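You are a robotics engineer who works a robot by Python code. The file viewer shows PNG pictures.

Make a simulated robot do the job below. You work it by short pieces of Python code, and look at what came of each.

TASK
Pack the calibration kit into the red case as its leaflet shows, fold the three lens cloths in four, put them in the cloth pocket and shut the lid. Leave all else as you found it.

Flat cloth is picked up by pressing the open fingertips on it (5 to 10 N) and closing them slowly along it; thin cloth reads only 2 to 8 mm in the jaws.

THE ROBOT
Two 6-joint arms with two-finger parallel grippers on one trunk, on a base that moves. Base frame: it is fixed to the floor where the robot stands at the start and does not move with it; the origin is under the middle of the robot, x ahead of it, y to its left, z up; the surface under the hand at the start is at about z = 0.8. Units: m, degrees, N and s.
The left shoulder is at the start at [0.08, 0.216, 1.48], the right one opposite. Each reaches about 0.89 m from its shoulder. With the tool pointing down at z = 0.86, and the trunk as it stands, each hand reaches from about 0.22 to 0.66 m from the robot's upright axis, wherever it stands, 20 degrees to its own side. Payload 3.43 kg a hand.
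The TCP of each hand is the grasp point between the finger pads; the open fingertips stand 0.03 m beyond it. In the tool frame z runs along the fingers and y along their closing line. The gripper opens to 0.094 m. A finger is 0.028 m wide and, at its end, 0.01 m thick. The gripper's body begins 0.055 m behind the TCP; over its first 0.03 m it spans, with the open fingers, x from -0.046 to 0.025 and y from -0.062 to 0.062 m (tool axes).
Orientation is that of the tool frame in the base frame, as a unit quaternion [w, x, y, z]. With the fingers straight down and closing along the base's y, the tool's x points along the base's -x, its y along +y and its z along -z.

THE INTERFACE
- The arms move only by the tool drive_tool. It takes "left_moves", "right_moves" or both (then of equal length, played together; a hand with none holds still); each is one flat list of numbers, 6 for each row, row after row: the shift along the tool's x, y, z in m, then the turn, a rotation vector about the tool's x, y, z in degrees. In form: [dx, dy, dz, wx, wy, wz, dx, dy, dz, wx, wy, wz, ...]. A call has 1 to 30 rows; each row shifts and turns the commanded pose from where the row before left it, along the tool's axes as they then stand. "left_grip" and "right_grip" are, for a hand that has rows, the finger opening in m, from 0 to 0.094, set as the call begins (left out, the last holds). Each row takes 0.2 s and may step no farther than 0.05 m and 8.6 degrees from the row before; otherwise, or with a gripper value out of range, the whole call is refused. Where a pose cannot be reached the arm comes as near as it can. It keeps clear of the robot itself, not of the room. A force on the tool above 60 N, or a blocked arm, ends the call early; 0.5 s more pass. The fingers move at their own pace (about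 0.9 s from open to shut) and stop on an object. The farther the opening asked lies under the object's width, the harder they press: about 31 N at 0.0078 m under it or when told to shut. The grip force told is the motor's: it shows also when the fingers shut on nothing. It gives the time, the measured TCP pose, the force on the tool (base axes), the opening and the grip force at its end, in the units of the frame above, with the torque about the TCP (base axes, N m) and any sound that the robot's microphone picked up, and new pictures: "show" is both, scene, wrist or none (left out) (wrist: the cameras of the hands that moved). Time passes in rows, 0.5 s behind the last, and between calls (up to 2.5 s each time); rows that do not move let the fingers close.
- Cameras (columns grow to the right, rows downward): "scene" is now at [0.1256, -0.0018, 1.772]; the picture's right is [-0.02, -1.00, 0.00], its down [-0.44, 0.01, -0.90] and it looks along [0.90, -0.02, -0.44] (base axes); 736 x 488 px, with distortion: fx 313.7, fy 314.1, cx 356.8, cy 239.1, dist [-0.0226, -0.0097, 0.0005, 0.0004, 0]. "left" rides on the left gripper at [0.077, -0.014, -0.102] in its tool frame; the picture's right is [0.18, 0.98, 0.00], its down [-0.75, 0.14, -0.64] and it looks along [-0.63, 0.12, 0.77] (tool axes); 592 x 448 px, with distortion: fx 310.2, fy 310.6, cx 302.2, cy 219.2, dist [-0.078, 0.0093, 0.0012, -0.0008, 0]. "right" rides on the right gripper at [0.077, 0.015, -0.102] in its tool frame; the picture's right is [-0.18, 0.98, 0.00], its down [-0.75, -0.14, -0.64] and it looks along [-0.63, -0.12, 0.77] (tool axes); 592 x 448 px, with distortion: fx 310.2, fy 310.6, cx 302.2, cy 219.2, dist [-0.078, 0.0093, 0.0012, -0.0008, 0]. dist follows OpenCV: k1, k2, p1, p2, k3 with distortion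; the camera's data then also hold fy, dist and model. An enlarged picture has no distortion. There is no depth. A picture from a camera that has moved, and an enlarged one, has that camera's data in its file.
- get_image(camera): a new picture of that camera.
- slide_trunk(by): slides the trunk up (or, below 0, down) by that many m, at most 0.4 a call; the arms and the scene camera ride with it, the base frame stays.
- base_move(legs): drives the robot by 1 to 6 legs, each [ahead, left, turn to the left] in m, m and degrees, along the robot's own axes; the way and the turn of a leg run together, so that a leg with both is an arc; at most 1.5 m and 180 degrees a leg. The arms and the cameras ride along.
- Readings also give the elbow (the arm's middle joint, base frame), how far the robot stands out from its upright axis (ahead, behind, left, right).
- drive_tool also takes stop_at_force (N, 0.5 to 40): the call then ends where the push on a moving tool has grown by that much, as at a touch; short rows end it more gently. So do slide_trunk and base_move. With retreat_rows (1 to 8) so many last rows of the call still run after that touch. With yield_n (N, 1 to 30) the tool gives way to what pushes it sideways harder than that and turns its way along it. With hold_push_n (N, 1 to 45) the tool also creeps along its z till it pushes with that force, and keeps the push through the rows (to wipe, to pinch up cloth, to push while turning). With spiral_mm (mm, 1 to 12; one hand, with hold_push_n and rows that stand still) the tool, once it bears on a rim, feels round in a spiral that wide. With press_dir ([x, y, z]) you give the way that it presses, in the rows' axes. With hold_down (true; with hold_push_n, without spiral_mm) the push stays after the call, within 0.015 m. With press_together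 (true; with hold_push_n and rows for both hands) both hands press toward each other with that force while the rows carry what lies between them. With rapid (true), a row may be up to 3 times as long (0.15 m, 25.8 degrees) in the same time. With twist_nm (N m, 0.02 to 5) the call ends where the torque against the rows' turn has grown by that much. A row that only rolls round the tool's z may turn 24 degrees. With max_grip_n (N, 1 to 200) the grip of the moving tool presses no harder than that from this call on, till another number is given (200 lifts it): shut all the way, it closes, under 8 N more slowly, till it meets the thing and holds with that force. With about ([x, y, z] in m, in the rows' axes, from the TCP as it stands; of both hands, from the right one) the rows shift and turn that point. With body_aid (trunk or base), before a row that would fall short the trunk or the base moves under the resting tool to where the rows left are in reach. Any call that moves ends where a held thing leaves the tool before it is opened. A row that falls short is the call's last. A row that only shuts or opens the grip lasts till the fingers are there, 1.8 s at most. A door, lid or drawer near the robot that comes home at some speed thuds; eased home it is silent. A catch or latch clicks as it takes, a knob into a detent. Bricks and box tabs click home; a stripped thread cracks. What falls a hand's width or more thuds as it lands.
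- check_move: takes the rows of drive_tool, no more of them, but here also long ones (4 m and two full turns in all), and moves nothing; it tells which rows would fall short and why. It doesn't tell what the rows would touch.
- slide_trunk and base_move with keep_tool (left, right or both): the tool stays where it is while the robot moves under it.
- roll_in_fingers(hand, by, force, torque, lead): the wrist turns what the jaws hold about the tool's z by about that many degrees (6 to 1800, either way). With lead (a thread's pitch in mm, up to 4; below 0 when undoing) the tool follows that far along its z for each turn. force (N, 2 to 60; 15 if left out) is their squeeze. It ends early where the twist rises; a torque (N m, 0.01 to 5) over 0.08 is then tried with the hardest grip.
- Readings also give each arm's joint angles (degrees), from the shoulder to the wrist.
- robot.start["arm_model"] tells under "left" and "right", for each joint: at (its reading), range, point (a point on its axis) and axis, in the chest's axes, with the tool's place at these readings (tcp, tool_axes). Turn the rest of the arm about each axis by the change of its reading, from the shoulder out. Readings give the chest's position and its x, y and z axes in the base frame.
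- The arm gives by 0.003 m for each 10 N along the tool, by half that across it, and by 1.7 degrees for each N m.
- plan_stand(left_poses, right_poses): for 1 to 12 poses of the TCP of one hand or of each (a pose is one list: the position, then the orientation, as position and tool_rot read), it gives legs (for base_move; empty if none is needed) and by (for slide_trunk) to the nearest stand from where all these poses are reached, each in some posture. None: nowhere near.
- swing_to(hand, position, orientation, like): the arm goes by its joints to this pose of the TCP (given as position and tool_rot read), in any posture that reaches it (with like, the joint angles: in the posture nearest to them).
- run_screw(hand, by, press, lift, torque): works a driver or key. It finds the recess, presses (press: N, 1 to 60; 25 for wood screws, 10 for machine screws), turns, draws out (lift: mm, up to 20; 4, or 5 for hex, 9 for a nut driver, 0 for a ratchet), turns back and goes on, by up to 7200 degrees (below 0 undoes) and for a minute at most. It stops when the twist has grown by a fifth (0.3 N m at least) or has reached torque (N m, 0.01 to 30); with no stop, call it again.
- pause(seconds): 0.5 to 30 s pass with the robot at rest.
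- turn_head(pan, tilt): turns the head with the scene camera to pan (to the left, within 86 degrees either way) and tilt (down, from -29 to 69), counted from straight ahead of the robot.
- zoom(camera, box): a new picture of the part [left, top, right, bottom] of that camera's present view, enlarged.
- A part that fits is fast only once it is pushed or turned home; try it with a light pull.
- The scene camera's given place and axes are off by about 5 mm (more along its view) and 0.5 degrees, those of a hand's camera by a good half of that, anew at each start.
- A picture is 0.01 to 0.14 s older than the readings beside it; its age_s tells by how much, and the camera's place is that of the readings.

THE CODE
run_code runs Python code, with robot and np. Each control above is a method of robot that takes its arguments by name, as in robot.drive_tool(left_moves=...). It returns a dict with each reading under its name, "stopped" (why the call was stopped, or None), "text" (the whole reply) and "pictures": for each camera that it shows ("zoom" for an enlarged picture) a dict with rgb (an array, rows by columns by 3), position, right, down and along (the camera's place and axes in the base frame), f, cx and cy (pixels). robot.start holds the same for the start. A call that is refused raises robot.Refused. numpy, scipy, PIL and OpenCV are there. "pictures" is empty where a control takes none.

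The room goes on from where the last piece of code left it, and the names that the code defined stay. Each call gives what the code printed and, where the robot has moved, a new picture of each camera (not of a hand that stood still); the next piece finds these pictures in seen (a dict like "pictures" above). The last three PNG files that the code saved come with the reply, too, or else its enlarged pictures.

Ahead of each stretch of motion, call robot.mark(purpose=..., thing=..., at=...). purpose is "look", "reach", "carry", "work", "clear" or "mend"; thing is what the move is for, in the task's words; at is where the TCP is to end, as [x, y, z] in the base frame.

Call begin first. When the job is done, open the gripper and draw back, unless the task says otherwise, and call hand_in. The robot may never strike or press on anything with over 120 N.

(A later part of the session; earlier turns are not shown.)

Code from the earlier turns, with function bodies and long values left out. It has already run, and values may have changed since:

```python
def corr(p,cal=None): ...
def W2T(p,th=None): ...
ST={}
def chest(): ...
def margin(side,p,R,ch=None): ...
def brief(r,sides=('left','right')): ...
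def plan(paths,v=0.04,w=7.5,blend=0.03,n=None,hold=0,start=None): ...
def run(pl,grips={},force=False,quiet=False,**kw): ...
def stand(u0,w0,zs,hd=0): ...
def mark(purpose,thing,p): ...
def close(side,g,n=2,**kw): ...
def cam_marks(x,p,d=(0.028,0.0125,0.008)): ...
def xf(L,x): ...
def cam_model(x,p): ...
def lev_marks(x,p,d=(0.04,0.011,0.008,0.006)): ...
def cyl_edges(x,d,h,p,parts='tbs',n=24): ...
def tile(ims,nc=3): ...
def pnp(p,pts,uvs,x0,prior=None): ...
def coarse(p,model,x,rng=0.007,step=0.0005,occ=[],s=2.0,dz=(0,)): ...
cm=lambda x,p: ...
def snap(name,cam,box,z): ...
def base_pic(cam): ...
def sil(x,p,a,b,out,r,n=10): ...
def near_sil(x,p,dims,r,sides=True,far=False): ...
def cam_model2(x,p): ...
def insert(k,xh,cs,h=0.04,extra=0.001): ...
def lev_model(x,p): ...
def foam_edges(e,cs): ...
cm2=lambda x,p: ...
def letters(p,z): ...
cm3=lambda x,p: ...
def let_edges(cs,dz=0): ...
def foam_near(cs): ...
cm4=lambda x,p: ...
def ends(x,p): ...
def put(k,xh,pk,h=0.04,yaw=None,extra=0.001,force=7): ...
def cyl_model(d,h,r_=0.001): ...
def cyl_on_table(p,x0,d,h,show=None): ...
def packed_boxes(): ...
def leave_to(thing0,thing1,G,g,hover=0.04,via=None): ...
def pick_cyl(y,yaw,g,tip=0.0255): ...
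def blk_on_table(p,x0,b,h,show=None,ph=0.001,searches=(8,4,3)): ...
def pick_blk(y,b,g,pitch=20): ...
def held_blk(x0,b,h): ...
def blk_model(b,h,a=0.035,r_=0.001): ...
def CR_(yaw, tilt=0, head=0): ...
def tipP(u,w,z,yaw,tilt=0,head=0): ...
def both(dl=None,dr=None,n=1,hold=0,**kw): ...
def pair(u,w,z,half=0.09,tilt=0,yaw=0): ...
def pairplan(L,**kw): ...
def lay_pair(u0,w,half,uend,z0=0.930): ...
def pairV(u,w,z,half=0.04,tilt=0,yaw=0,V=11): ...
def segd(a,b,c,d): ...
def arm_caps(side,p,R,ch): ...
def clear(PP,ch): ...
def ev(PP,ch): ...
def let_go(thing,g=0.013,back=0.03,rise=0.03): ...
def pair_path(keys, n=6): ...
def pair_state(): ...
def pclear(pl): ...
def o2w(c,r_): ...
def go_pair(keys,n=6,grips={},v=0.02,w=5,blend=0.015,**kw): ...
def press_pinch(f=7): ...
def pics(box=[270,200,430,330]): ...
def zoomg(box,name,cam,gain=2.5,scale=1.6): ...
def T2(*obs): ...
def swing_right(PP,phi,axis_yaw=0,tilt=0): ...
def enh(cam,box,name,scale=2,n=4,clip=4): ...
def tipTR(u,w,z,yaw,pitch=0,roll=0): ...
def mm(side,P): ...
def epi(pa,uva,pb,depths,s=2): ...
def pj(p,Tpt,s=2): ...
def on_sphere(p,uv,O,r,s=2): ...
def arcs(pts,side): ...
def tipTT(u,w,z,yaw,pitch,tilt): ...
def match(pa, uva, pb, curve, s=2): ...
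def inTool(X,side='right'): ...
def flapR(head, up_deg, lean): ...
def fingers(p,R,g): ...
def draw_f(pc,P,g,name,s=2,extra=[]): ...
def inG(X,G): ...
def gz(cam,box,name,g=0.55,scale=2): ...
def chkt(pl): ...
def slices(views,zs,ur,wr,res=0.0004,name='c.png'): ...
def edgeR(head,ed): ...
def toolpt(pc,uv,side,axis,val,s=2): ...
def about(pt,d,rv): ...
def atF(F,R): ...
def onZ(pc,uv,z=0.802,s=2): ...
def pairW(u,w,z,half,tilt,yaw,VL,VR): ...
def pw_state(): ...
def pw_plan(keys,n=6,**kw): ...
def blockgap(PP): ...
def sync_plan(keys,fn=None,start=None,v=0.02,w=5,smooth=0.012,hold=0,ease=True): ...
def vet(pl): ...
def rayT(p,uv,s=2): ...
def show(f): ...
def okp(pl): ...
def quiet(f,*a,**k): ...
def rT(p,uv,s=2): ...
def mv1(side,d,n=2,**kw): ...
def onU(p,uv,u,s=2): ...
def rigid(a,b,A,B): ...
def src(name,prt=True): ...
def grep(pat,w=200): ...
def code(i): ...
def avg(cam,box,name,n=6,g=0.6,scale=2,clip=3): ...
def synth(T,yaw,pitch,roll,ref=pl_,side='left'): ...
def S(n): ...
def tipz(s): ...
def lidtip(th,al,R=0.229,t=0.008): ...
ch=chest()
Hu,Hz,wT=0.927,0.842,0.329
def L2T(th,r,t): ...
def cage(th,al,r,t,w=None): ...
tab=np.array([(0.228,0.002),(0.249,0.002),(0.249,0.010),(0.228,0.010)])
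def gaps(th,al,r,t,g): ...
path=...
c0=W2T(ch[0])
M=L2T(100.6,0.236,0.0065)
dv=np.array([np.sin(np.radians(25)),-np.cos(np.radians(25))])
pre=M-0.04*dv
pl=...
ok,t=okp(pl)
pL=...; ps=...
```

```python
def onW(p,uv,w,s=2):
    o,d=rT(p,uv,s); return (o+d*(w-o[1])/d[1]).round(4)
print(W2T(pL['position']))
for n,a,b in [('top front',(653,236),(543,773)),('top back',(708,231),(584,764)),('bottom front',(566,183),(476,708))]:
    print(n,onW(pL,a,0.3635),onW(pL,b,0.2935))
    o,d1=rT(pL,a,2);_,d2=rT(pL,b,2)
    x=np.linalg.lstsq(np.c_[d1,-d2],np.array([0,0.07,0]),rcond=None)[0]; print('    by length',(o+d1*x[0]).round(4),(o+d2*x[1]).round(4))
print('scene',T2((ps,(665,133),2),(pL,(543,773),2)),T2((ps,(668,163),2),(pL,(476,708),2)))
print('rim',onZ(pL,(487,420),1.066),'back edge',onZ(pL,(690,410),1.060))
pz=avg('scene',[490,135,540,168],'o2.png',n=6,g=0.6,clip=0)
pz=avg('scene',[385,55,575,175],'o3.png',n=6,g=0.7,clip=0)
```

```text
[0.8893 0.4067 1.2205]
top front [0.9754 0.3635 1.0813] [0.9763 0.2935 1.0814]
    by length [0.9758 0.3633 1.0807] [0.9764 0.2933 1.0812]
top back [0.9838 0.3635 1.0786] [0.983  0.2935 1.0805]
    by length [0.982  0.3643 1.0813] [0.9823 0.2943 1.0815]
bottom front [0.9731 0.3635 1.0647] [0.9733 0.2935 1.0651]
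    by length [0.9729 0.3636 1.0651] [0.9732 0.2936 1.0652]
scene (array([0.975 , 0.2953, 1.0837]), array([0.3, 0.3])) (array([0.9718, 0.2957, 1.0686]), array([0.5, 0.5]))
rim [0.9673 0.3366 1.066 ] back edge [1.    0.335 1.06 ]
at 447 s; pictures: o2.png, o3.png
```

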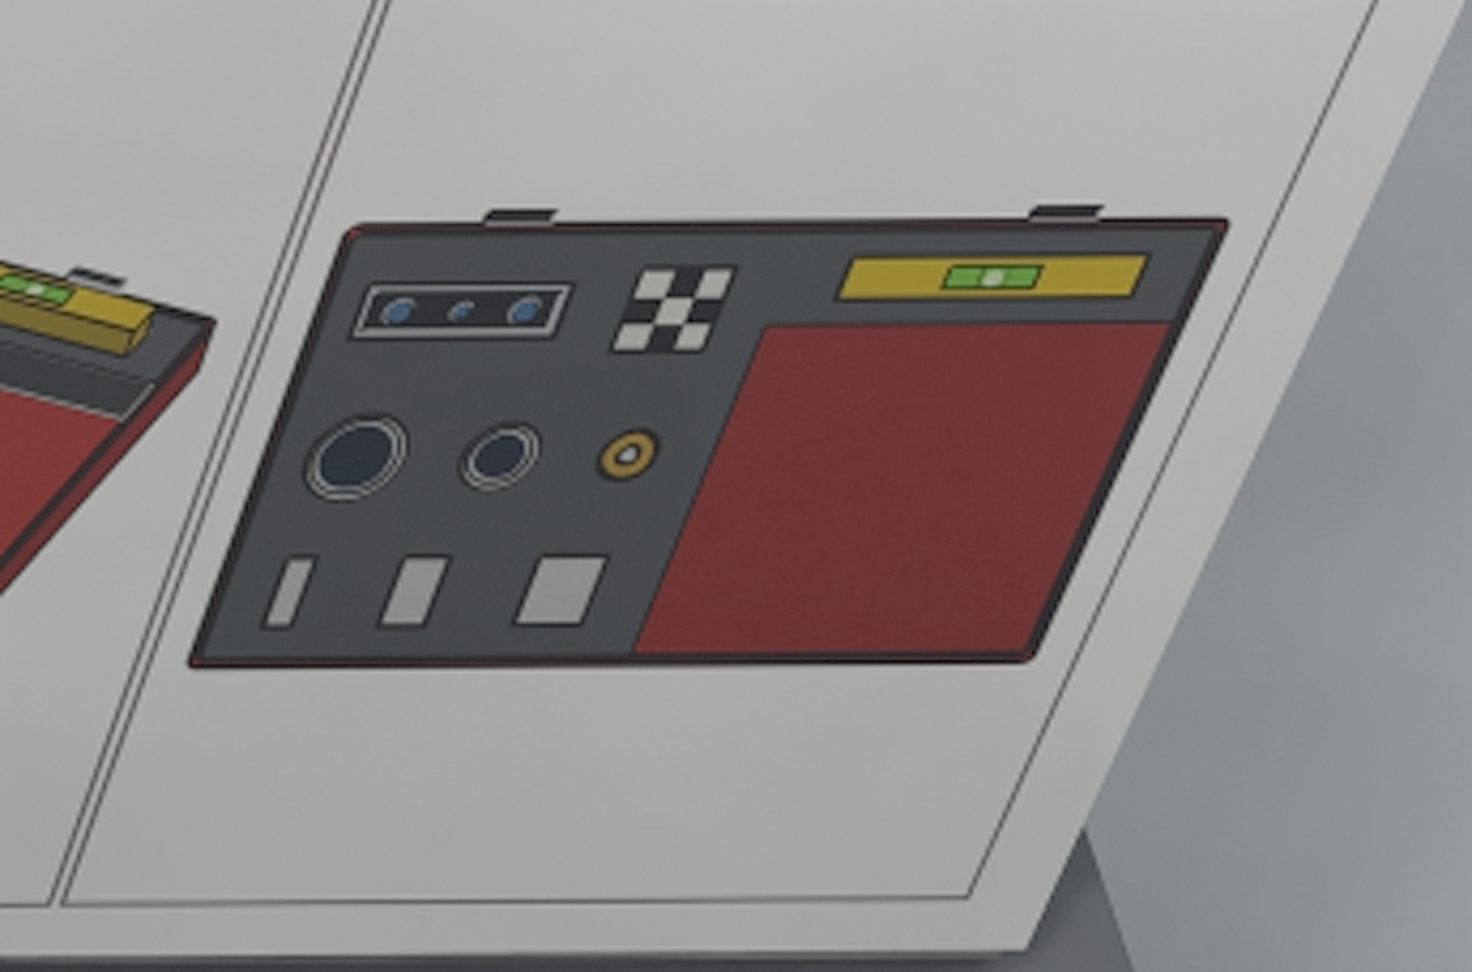

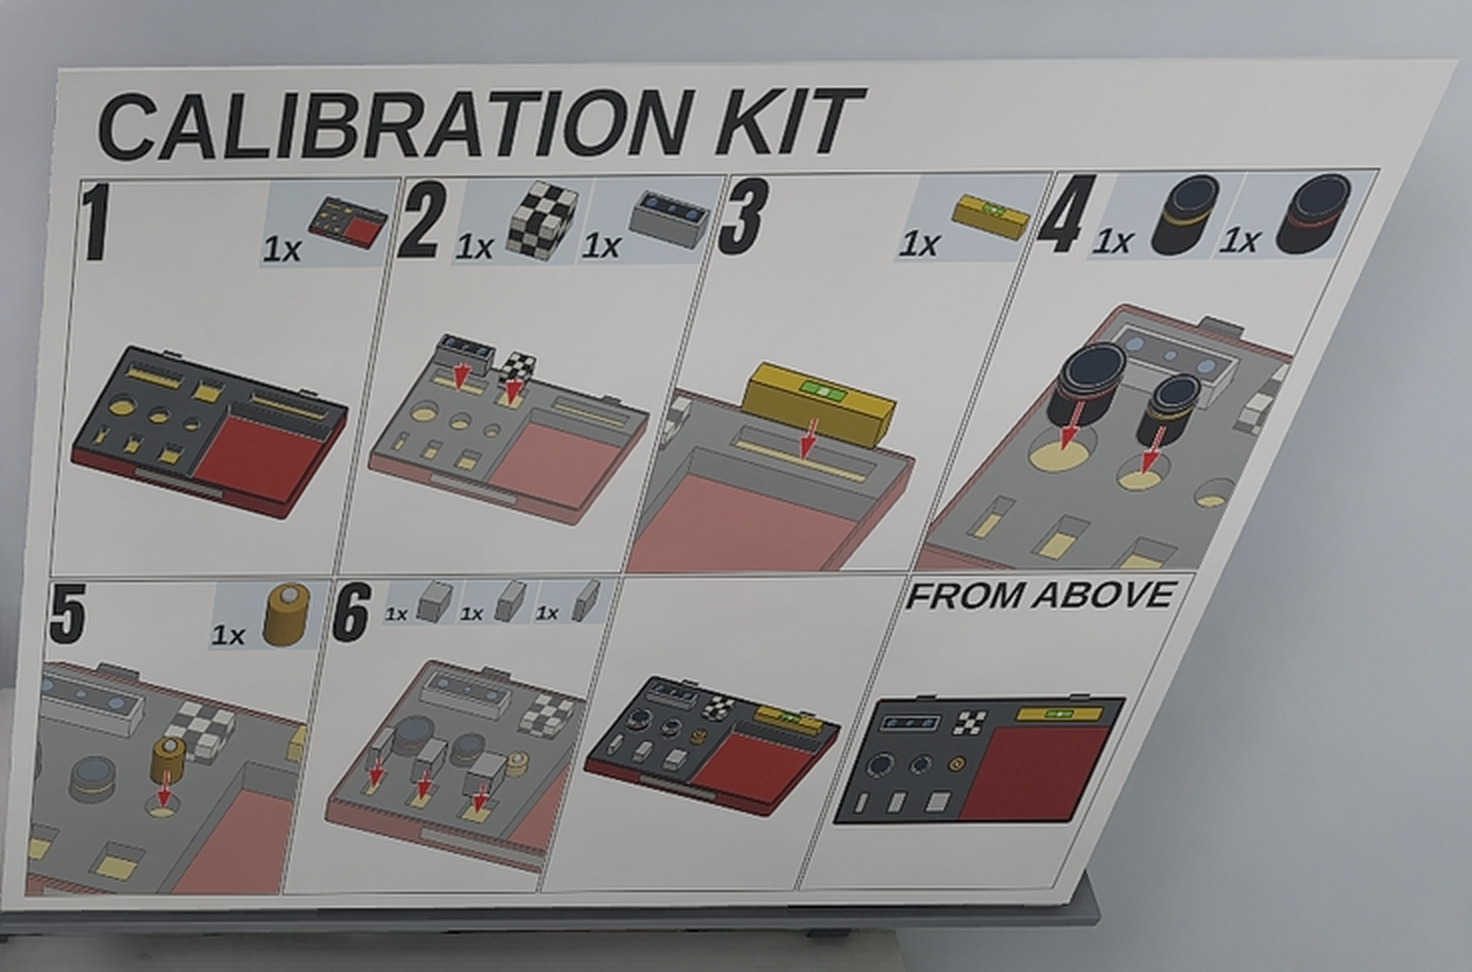

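```python
tab=np.array([(0.2275,0.004),(0.2455,0.004),(0.2455,0.012),(0.2275,0.012)])
wT=0.3285
for p in [(100.6,25,0.2335,0.009,0.028),(93,24,0.233,0.005,0.028),(85,22,0.2335,0.002,0.028),(85,22,0.234,0.0075,0.018),(72,24,0.234,0.0075,0.018),(60,32,0.234,0.008,0.018),(40,47,0.234,0.009,0.018),(20,58,0.2355,0.009,0.018),(8,63,0.2365,0.009,0.018),(0,65,0.2375,0.009,0.018),(0,65,0.2375,0.0075,0.018)]:
    m=margin('left',*cage(*p[:4]),ch); print(p,gaps(*p),np.round(m[2]),round(m[1],3))
```

```text
(100.6, 25, 0.2335, 0.009, 0.028) rho   36  back: tab 4.6 wall 13.6 | front: tab 6.7 wall 2.4 | overlap K 8.0 J 12.7 [ -5.  51.   0.  51.  -2. -77. -85.] 0.646
(93, 24, 0.233, 0.005, 0.028) rho   27  back: tab 2.1 wall 11.4 | front: tab 11.5 wall 7.5 | overlap K 8.0 J 11.6 [ -6.  45.   0.  64.  -2. -85. -85.] 0.615
(85, 22, 0.2335, 0.002, 0.028) rho   17  back: tab 1.0 wall 9.6 | front: tab 15.4 wall 11.5 | overlap K 8.6 J 10.9 [ -6.  40.   0.  74.  -2. -92. -85.] 0.587
(85, 22, 0.234, 0.0075, 0.018) rho   17  back: tab 1.4 wall 8.6 | front: tab 5.1 wall 3.5 | overlap K 9.7 J 12.0 [ -6.  41.   0.  73.  -2. -92. -85.] 0.592
(72, 24, 0.234, 0.0075, 0.018) rho    6  back: tab 3.3 wall 6.9 | front: tab 5.5 wall 5.3 | overlap K 11.0 J 11.8 [ -6.  31.   0.  89.  -3. -96. -84.] 0.539
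(60, 32, 0.234, 0.008, 0.018) rho    2  back: tab 4.6 wall 6.3 | front: tab 5.0 wall 5.8 | overlap K 11.4 J 11.6 [ -8.  18.   0. 103.  -4. -89. -84.] 0.483
(40, 47, 0.234, 0.009, 0.018) rho   -3  back: tab 6.0 wall 5.0 | front: tab 3.4 wall 6.5 | overlap K 11.6 J 11.2 [-10.  -3.   0. 113.  -8. -64. -79.] 0.439
(20, 58, 0.2355, 0.009, 0.018) rho  -12  back: tab 5.8 wall 3.4 | front: tab 2.0 wall 9.4 | overlap K 10.4 J 8.7 [-13. -15.   0. 106. -19. -35. -67.] 0.471
(8, 63, 0.2365, 0.009, 0.018) rho  -19  back: tab 5.5 wall 2.2 | front: tab 1.3 wall 11.4 | overlap K 9.5 J 6.9 [-14. -17.   0.  95. -39. -20. -46.] 0.515
(0, 65, 0.2375, 0.009, 0.018) rho  -25  back: tab 5.2 wall 1.3 | front: tab 1.1 wall 13.3 | overlap K 8.5 J 5.1 [-15. -15.   0.  86. -65. -15. -20.] 0.548
(0, 65, 0.2375, 0.0075, 0.018) rho  -25  back: tab 3.7 wall 1.3 | front: tab 2.5 wall 13.3 | overlap K 9.2 J 5.8 [-15. -15.   0.  86. -66. -15. -19.] 0.55
at 447 s; pictures: none, as the robot has not moved
```

```python
pl=plan({'left':[cage(100.6,25,0.2335,0.009)]},v=0.011,w=4)
r=run(pl,quiet=True); print(ST['left_ft_force'],tipz('left'))
def arcpl(keys,n):
    K=np.array(keys,float); th=K[:,0]; st=np.ones(n); st[0]=st[-1]=0.5
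    x=th[0]+(th[-1]-th[0])*np.cumsum(st)/st.sum()
    return {'left':[cage(t,*[np.interp(-t,-th,K[:,i]) for i in (1,2,3)]) for t in x]}
pl=arcpl([(100.6,25,0.2335,0.009),(93,24,0.233,0.005),(85,22,0.2335,0.002)],7)
ok,t=okp(pl); print(t)
if ok and np.linalg.norm(ST['left_ft_force'])<6:
    mark('work','lid',cage(0,66,0.2375,0.008)[0])
    r=run(pl)
    pL=corr(avg('left',[190,40,430,220],'l1.png',n=6,g=0.5,clip=2))
```

```text
left 6 rows; min margin 29.0 at 0 [ -5.  49.   0.  62.  -3. -86. -85.] max stretch 0.647 end [ -5.  52.   0.  50.  -2. -77. -85.]
[1.3, 0.0, 1.9] [0.9792 0.3278 1.0693]
every row is in reach
left 7 rows; min margin 22.6 at 6 [ -6.  40.   0.  74.  -2. -92. -85.] max stretch 0.641 end [ -6.  40.   0.  74.  -2. -92. -85.]
t 450.5 stopped: None
left T [0.8975 0.3289 1.1034] yaw -90.4 pitch 0.1 roll 22.1 F [0.9, -0.2, 1.2] Tq [0.12, 0.16, -0.13] w 0.0282 gf 0.3 q [-5.7, 39.9, 0.0, 74.6, -2.0, -92.5, -85.1]
base [0.2153, 0.118, -15.0] chest [0.2154, 0.1196, 1.4494] out [0.75, 0.37, 0.35, 0.32]
  > left joints allow a turn about the tool's z of: [80.0, -250.0]
at 450 s; pictures: scene, left, l1.png
```

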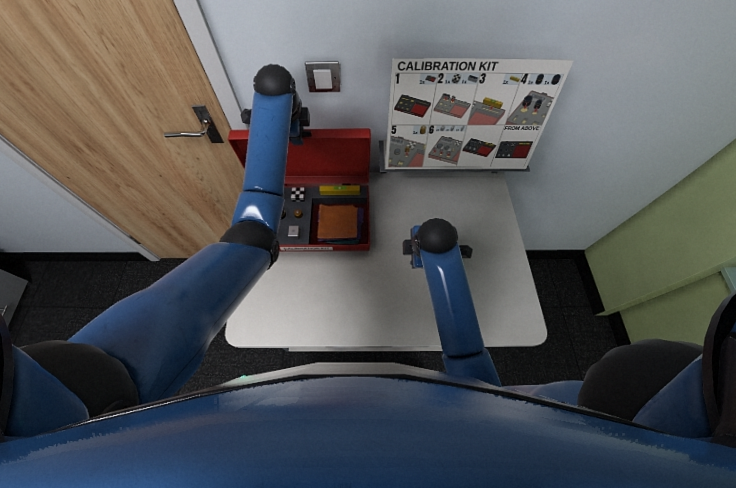

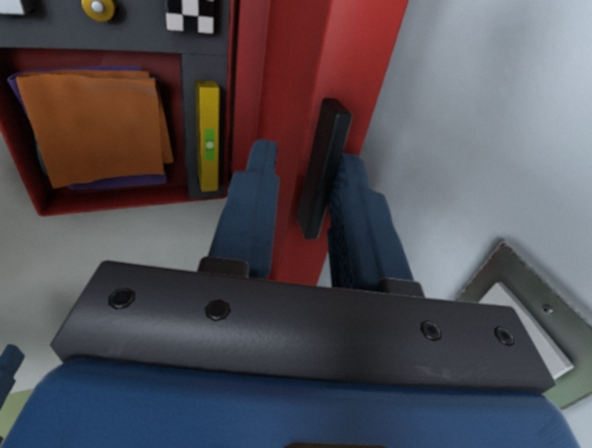

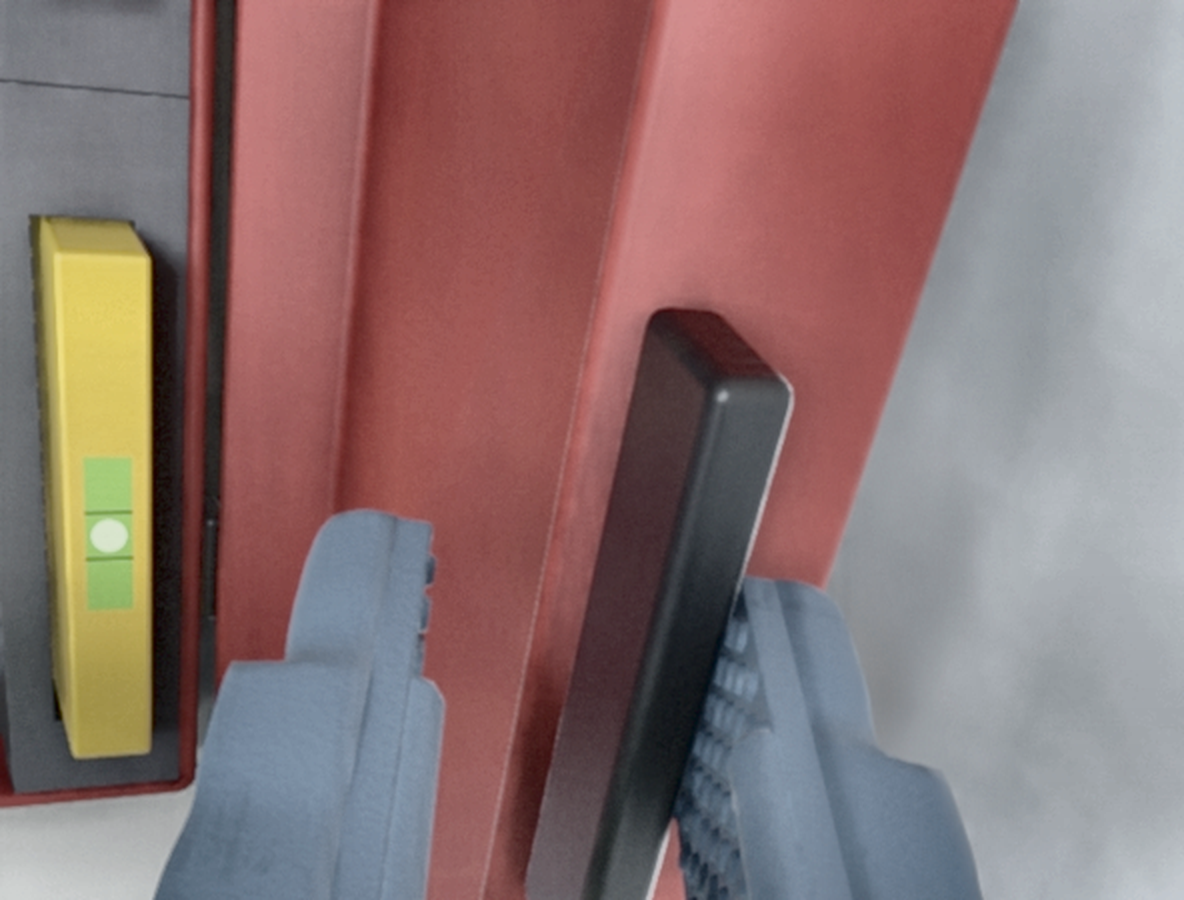

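```python
def polar(P): 
    d=np.array([Hu-P[0],P[2]-Hz]); return round(float(np.hypot(*d)),4),round(float(np.degrees(np.arctan2(d[1],d[0]))),1)
for n,a in [('top front',(718,392)),('top back',(795,386)),('bottom front',(645,315))]:
    P=onW(pL,a,0.3635); print(n,P,polar(P))
pl=arcpl([(85,22,0.2335,0.002),(82,22,0.234,0.0075),(72,24,0.234,0.0075),(60,32,0.234,0.008),(40,47,0.234,0.009),(30,53,0.2348,0.009)],14)
ok,t=okp(pl); print(t)
if ok:
    r=run(pl,grips={'left':0.017})
    pL=corr(avg('left',[190,60,430,260],'l1.png',n=6,g=0.5,clip=2))
```

```text
top front [0.911  0.3635 1.0871] (0.2456, 86.3)
top back [0.9194 0.3635 1.0856] (0.2437, 88.2)
bottom front [0.9119 0.3635 1.0704] (0.2289, 86.2)
every row is in reach
left 14 rows; min margin 19.7 at 2 [ -6.  33.   0.  86.  -3. -95. -84.] max stretch 0.583 end [-11. -11.   0. 111. -12. -49. -75.]
t 453.7 stopped: None
left T [0.7043 0.3285 0.9851] yaw -89.9 pitch 0.0 roll 52.9 F [-1.7, 2.1, 2.5] Tq [0.18, 0.37, -0.25] w 0.0176 gf 0.5 q [-11.5, -10.5, 0.0, 111.2, -12.3, -49.0, -74.7]
base [0.2154, 0.118, -15.0] chest [0.2152, 0.1196, 1.4494] out [0.56, 0.37, 0.35, 0.32]
  > left joints allow a turn about the tool's z of: [90.0, -240.0]
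at 454 s; pictures: scene, left, l1.png
```

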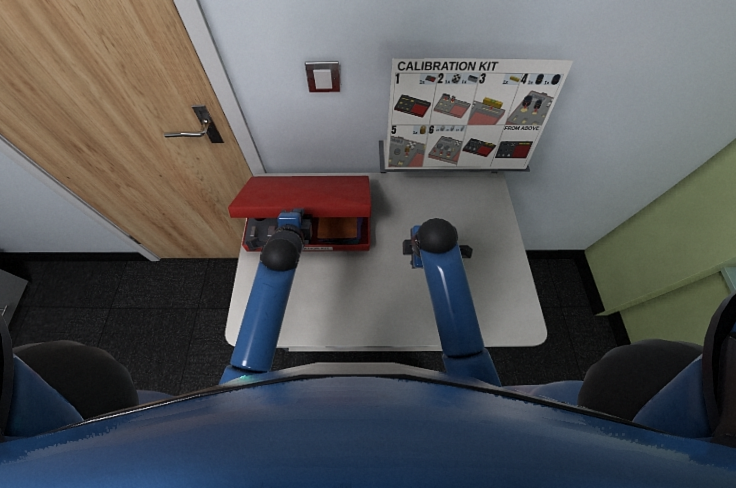

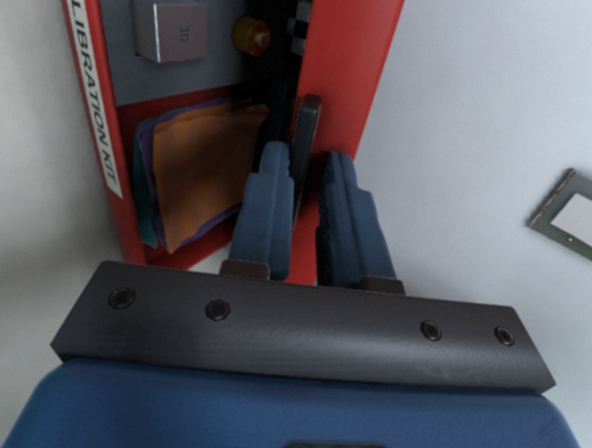

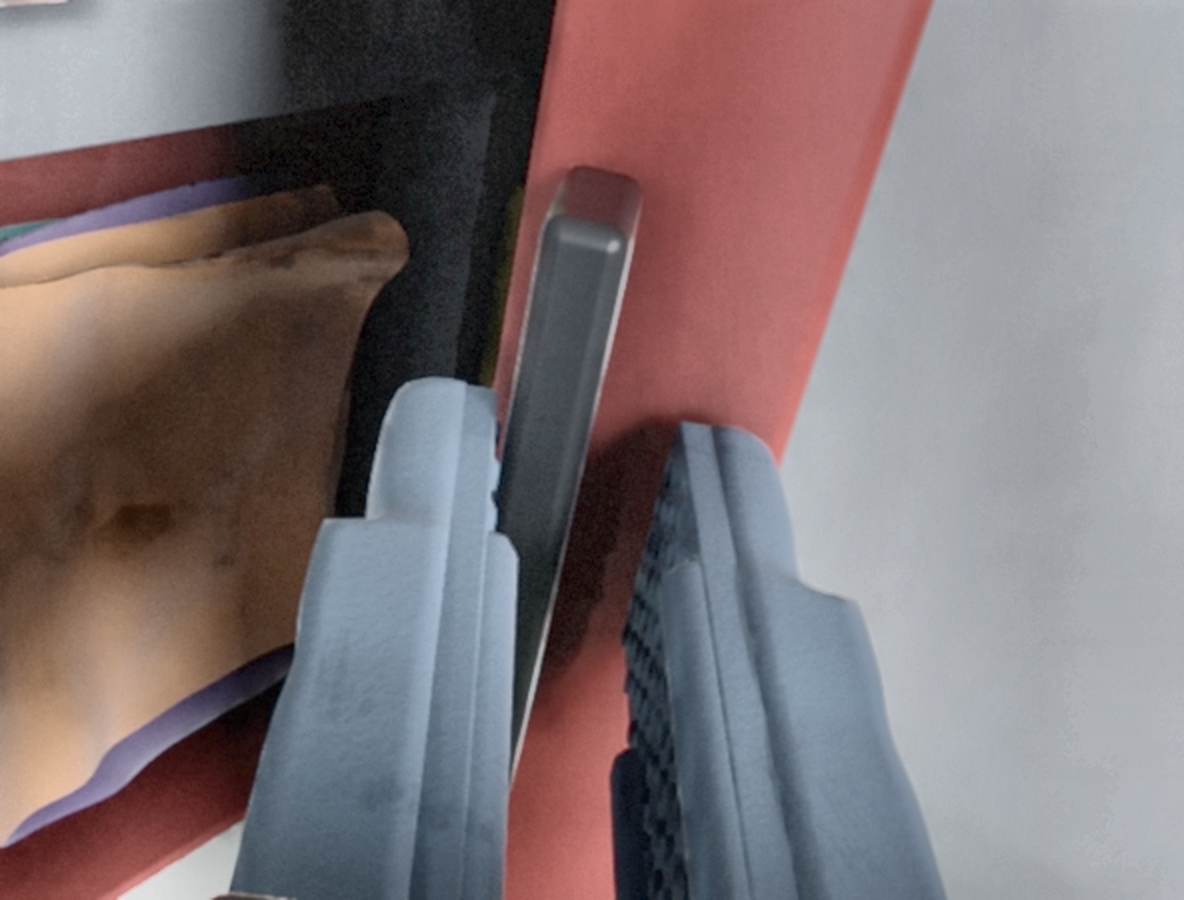

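```python
for n,a in [('outer bottom',(543,224)),('outer top',(627,238)),('inner top',(642,180)),('inner bottom',(571,166))]:
    P=onW(pL,a,0.3635); print(n,P,polar(P))
print(tipz('left'),polar(tipz('left')))
pf=corr(avg('left',[0,0,592,448],'l1.png',n=6,g=0.5,clip=0))
for g in (0.017,0.014):
  for p in [(15,61,0.2355,0.009,g),(6,65,0.2365,0.009,g),(0,67,0.237,0.0085,g)]:
    m=margin('left',*cage(*p[:4]),ch); print(p,gaps(*p),np.round(m[2]),round(m[1],3))
```

```text
outer bottom [0.7155 0.3635 0.9653] (0.2448, 30.2)
outer top [0.7204 0.3635 0.9712] (0.2437, 32.0)
inner top [0.7353 0.3635 0.9628] (0.2266, 32.2)
inner bottom [0.731  0.3635 0.9569] (0.2272, 30.4)
[0.7282 0.3286 0.967 ] (0.2349, 32.2)
(15, 61, 0.2355, 0.009, 0.017) rho  -14  back: tab 5.2 wall 2.9 | front: tab 1.3 wall 9.6 | overlap K 10.4 J 8.5 [-14. -16.   0. 101. -27. -27. -59.] 0.49
(6, 65, 0.2365, 0.009, 0.017) rho  -19  back: tab 5.0 wall 2.3 | front: tab 0.9 wall 11.3 | overlap K 9.5 J 6.9 [-14. -17.   0.  92. -51. -17. -34.] 0.527
(0, 67, 0.237, 0.0085, 0.017) rho  -23  back: tab 4.3 wall 1.6 | front: tab 1.0 wall 12.3 | overlap K 9.2 J 6.1 [-15. -15.   0.  84. -79. -14.  -6.] 0.554
(15, 61, 0.2355, 0.009, 0.014) rho  -14  back: tab 3.8 wall 3.3 | front: tab 0.0 wall 9.2 | overlap K 10.4 J 8.5 [-14. -16.   0. 101. -27. -27. -59.] 0.49
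(6, 65, 0.2365, 0.009, 0.014) rho  -19  back: tab 3.6 wall 2.8 | front: tab 0.0 wall 10.8 | overlap K 9.5 J 6.9 [-14. -17.   0.  92. -51. -17. -34.] 0.527
(0, 67, 0.237, 0.0085, 0.014) rho  -23  back: tab 2.9 wall 2.2 | front: tab 0.0 wall 11.7 | overlap K 9.2 J 6.1 [-15. -15.   0.  84. -79. -14.  -6.] 0.554
at 454 s; pictures: l1.png
```

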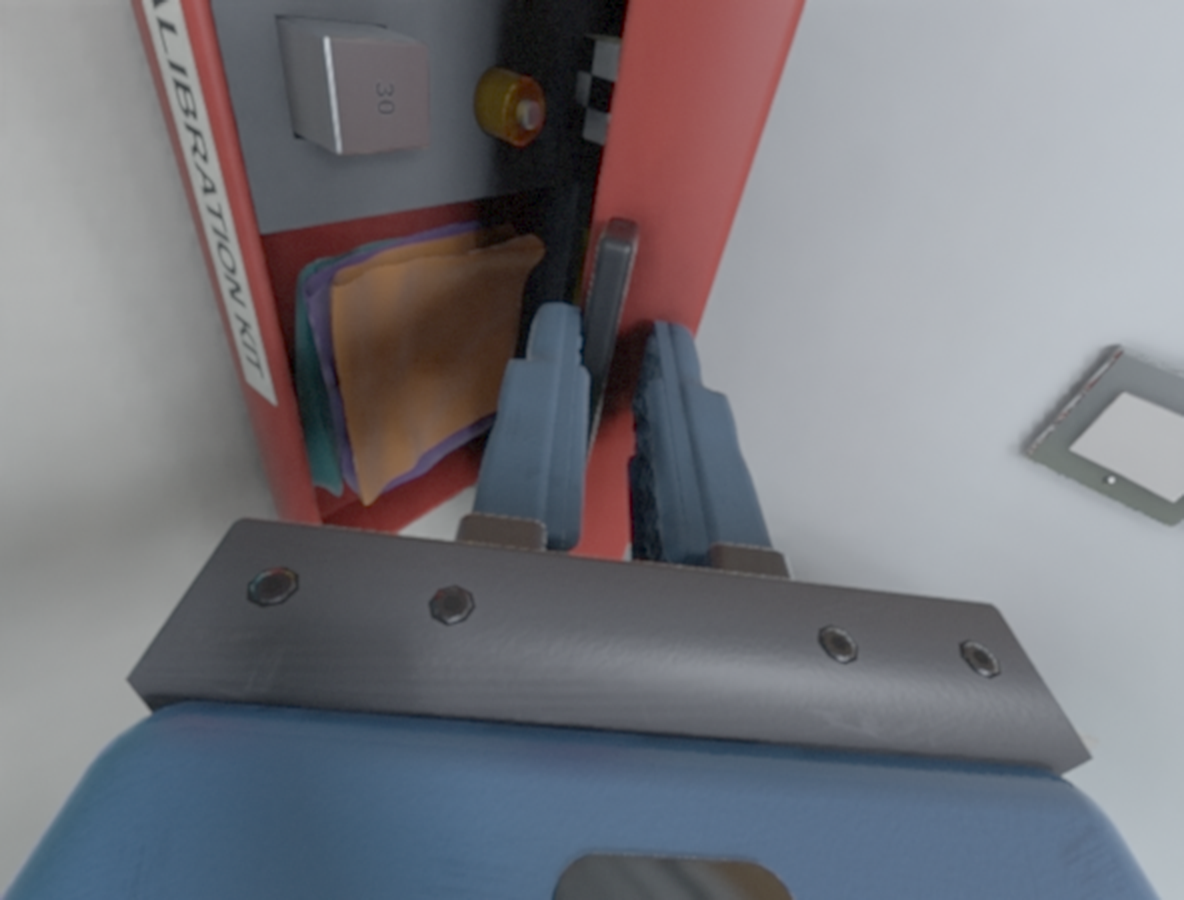

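```python
K=np.array([(30,53,0.2348,0.009),(15,61,0.235,0.009),(6,65,0.236,0.009),(0,66.5,0.2365,0.0085)])
ths=[28,24,20,16,12.5,9.5,7,5,3.5,2.4,1.5,0.8,0.3]
pl={'left':[cage(t,*[np.interp(-t,-K[:,0],K[:,i]) for i in (1,2,3)]) for t in ths]}
ok,t=okp(pl); print(t)
if ok:
    r=run(pl,grips={'left':0.0145}); print(tipz('left'))
    pL=corr(avg('left',[190,60,430,260],'l1.png',n=6,g=0.5,clip=2))
    pR=corr(avg('right',[100,150,350,300],'r1.png',n=6,g=0.5,clip=2))
```

```text
every row is in reach
left 13 rows; min margin 36.7 at 0 [-12. -12.   0. 110. -13. -46. -74.] max stretch 0.552 end [-15. -15.   0.  85. -74. -14. -11.]
t 456.6 stopped: None
left T [0.6636 0.3283 0.8628] yaw -89.8 pitch 0.2 roll 66.5 F [-0.5, 0.3, 0.4] Tq [0.13, 0.44, 0.1] w 0.0147 gf 1.1 q [-14.5, -15.2, 0.0, 84.8, -74.1, -13.4, -10.4]
base [0.2153, 0.118, -15.0] chest [0.2153, 0.1196, 1.4494] out [0.52, 0.37, 0.35, 0.32]
  > left joints allow a turn about the tool's z of: [160.0, -180.0]
[0.6912 0.3281 0.8508]
at 457 s; pictures: scene, left, l1.png, r1.png
```

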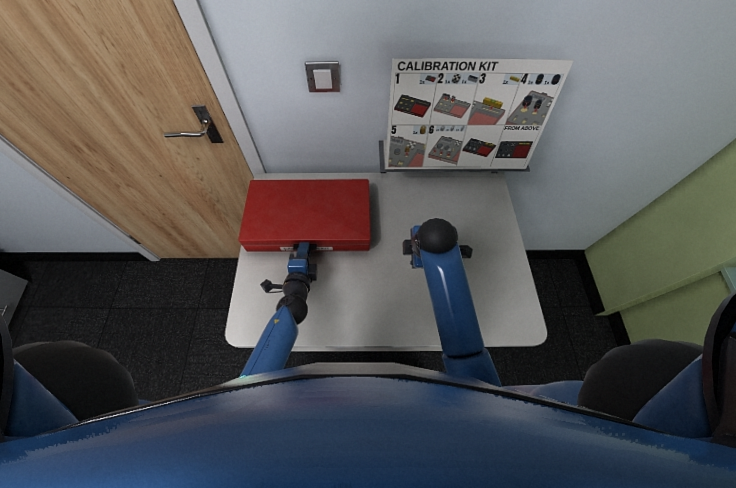

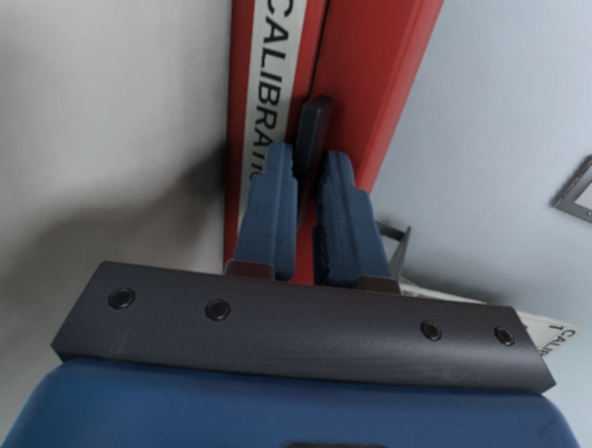

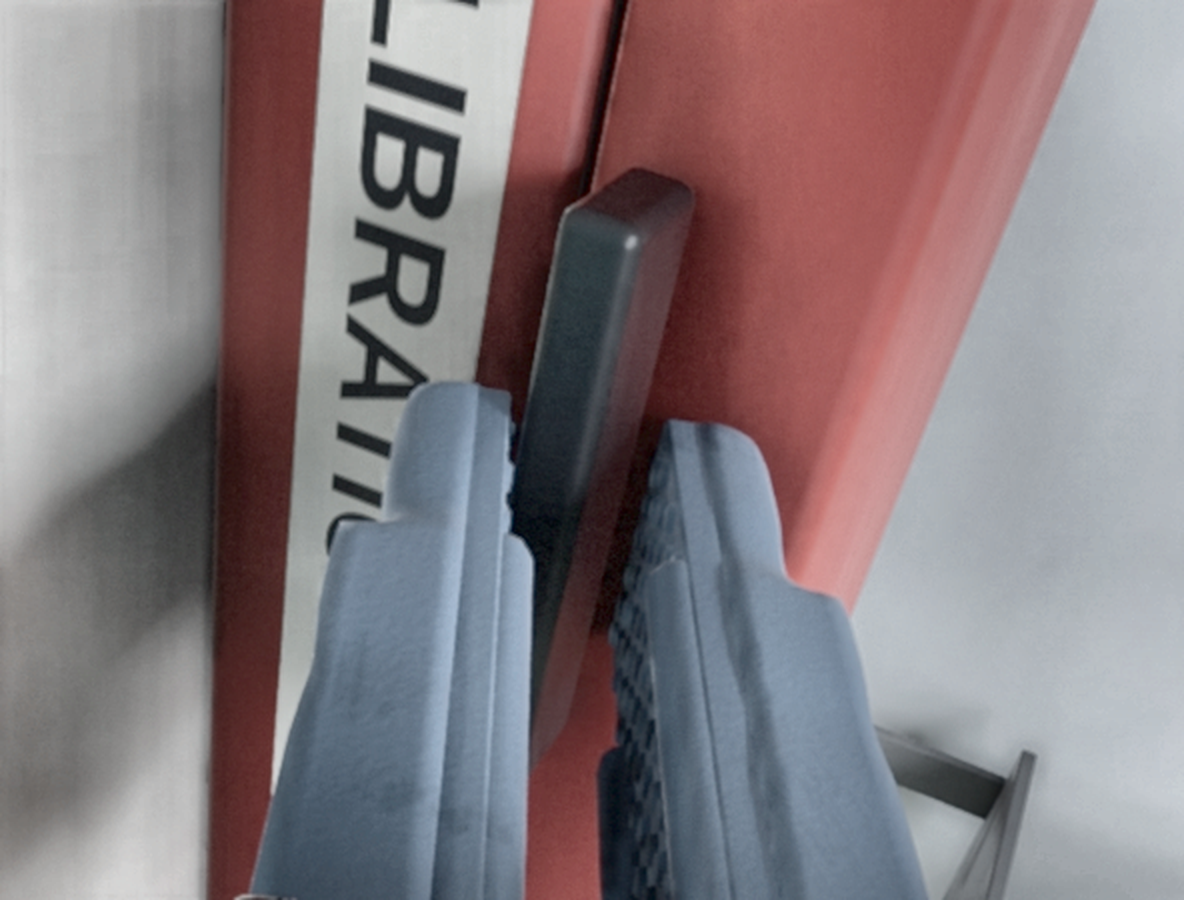

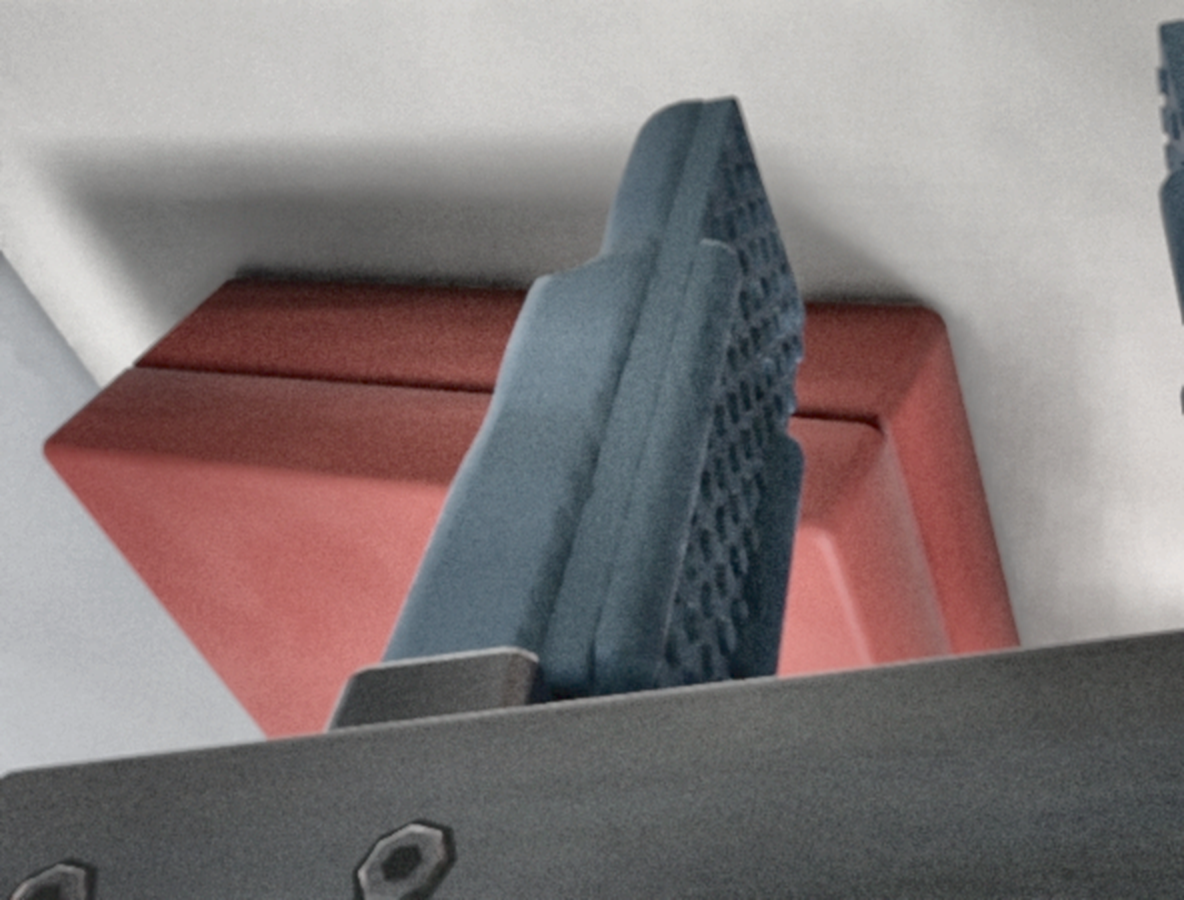

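```python
print(onW(pL,(565,208),0.3635),onW(pL,(638,167),0.3635))
r=mv1('left',[0,0,-0.008],n=4,stop_at_force=7); brief(r,['left']); print(tipz('left'))
pL=corr(avg('left',[190,60,430,260],'l1.png',n=6,g=0.5,clip=2))
print(r['text'])
```

```text
[0.684  0.3635 0.8463] [0.7012 0.3635 0.8471]
t 457.7 stopped: None
left T [0.664  0.3282 0.8585] yaw -90.1 pitch 0.1 roll 66.9 F [2.5, 2.1, 7.1] Tq [0.11, 0.26, -0.26] w 0.0152 gf 3.0 q [-14.5, -14.7, 0.0, 83.2, -80.4, -13.3, -4.1]
base [0.2154, 0.118, -15.0] chest [0.2144, 0.1197, 1.4496] out [0.52, 0.37, 0.35, 0.32]
  > left joints allow a turn about the tool's z of: [170.0, -180.0]
[0.6916 0.3281 0.8467]
clock: 457.7
left_position: [0.7258, 0.1477, 0.8585]
left_tool_rot: [0.438, 0.662, 0.508, 0.335]
left_ft_force: [2.5, 2.1, 7.1]
left_ft_torque: [0.11, 0.26, -0.26]
left_gripper_width: 0.0152
left_gripper_force: 3.0
left_joint angles: [-14.5, -14.7, 0.0, 83.2, -80.4, -13.3, -4.1]
left_elbow: [0.299, 0.335, 1.09]
right_position: [0.6052, -0.1402, 0.9598]
right_tool_rot: [0.094, -0.604, 0.782, -0.124]
right_ft_force: [2.3, 0.7, -1.4]
right_ft_torque: [-0.06, 0.42, 0.08]
right_gripper_width: 0.0405
right_gripper_force: 0.0
right_joint angles: [-12.1, -6.4, 0.0, 115.6, -3.7, -91.7, -78.8]
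right_elbow: [0.233, -0.109, 1.085]
left joints allow a turn about the tool's z of: [170.0, -180.0]
trunk travel left (down, up): [-0.781, 0.059]
robot x, y, heading: [0.2154, 0.118, -15.0]
stands out: [0.52, 0.37, 0.35, 0.32]
chest position: [0.2144, 0.1197, 1.4496]
chest axes: [[0.9666, -0.2563, 0.0005], [0.2563, 0.9666, 0.0001], [-0.0005, 0.0, 1.0]]
head pan, tilt: [-0.1, 61.9]
at 458 s; pictures: scene, left, l1.png
```

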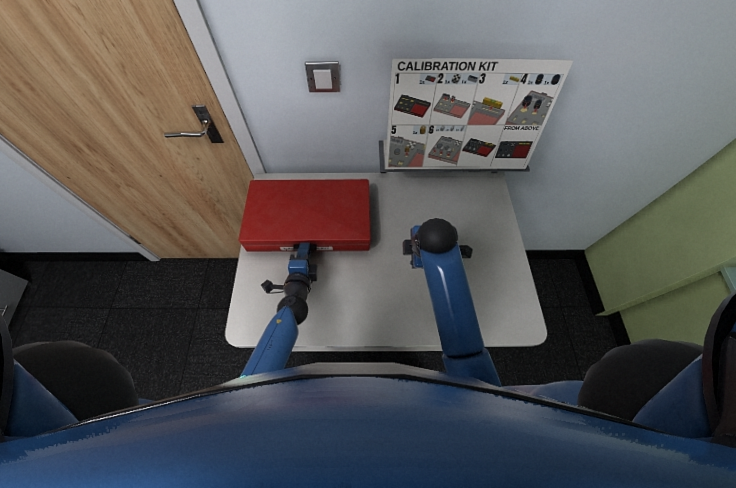

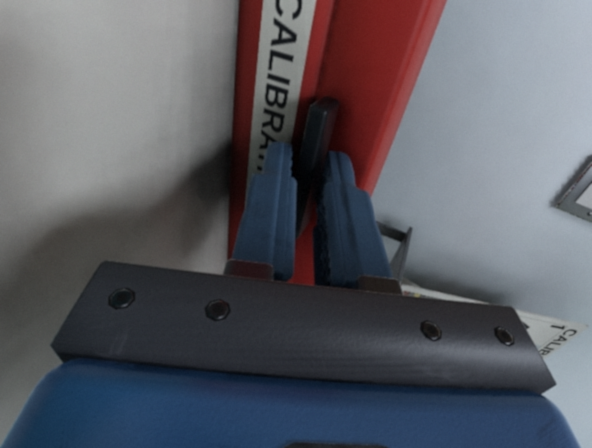

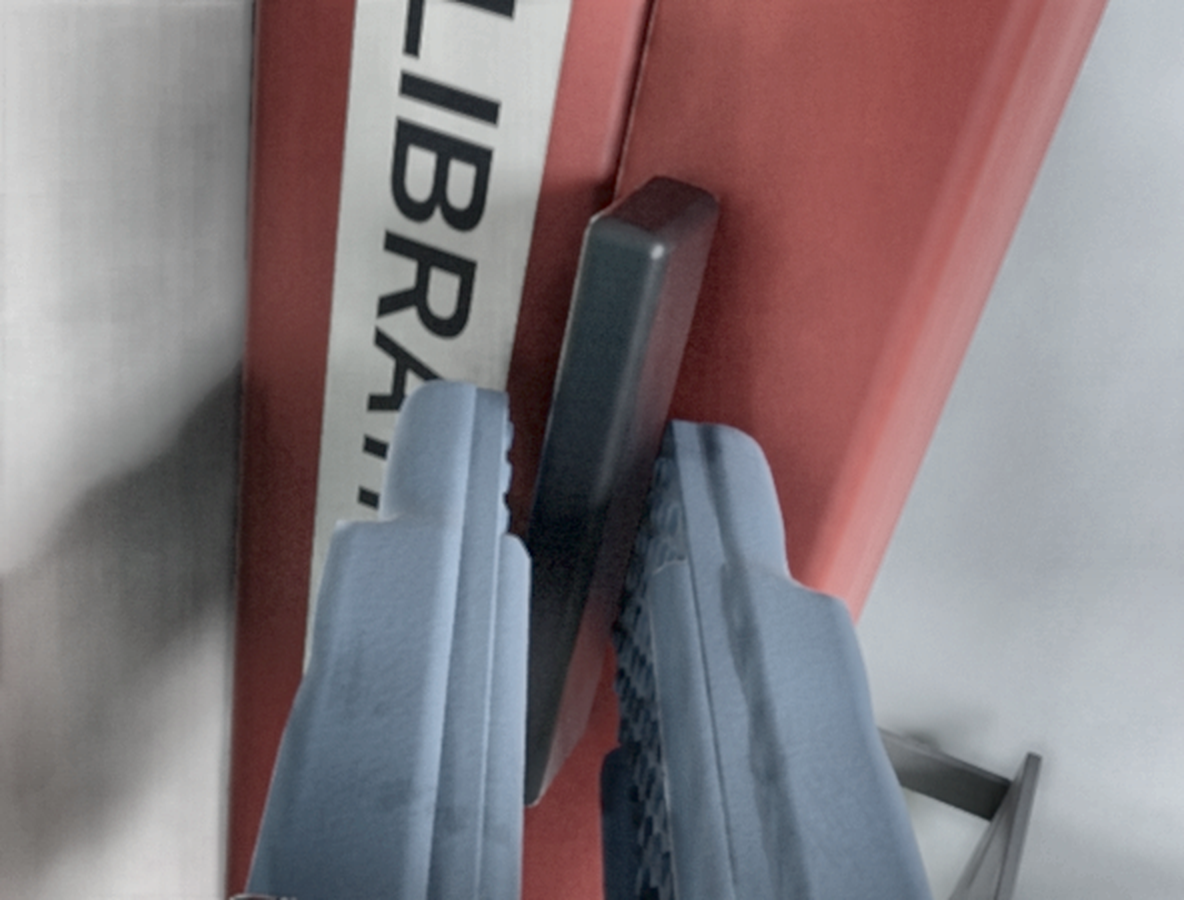

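```python
end=tipP(0.585,0.345,0.93,-90,40)
mark('clear','lid',end[0])
r=close('left',0.04,n=1)
pl=plan({'left':[tipP(0.655,0.328,0.858,-90,64),tipP(0.61,0.338,0.895,-90,50),end]},v=0.022,w=5,blend=0.02)
ok,t=okp(pl); print(t)
if ok:
    r=run(pl)
    ps=corr(avg('scene',[225,165,395,278],'o1.png',n=6,g=0.6,clip=0))
    pR=corr(avg('right',[100,150,350,300],'r1.png',n=6,g=0.5,clip=2))
    pL=corr(avg('left',[300,0,592,300],'l1.png',n=6,g=0.5,clip=0))
```

```text
every row is in reach
left 8 rows; min margin 22.8 at 7 [-13. -28.   0. 124. -10. -57. -75.] max stretch 0.549 end [-13. -28.   0. 124. -10. -57. -75.]
t 460.8 stopped: None
left T [0.5678 0.3457 0.9516] yaw -89.8 pitch 0.1 roll 39.6 F [0.1, 0.7, -0.6] Tq [-0.01, -0.02, -0.17] w 0.0396 gf 0.1 q [-12.6, -27.7, 0.0, 124.0, -9.5, -57.8, -75.0]
base [0.2154, 0.118, -15.0] chest [0.2151, 0.1196, 1.4494] out [0.48, 0.37, 0.35, 0.32]
  > left joints allow a turn about the tool's z of: [90.0, -240.0]
at 461 s; pictures: scene, left, o1.png, r1.png, l1.png
```

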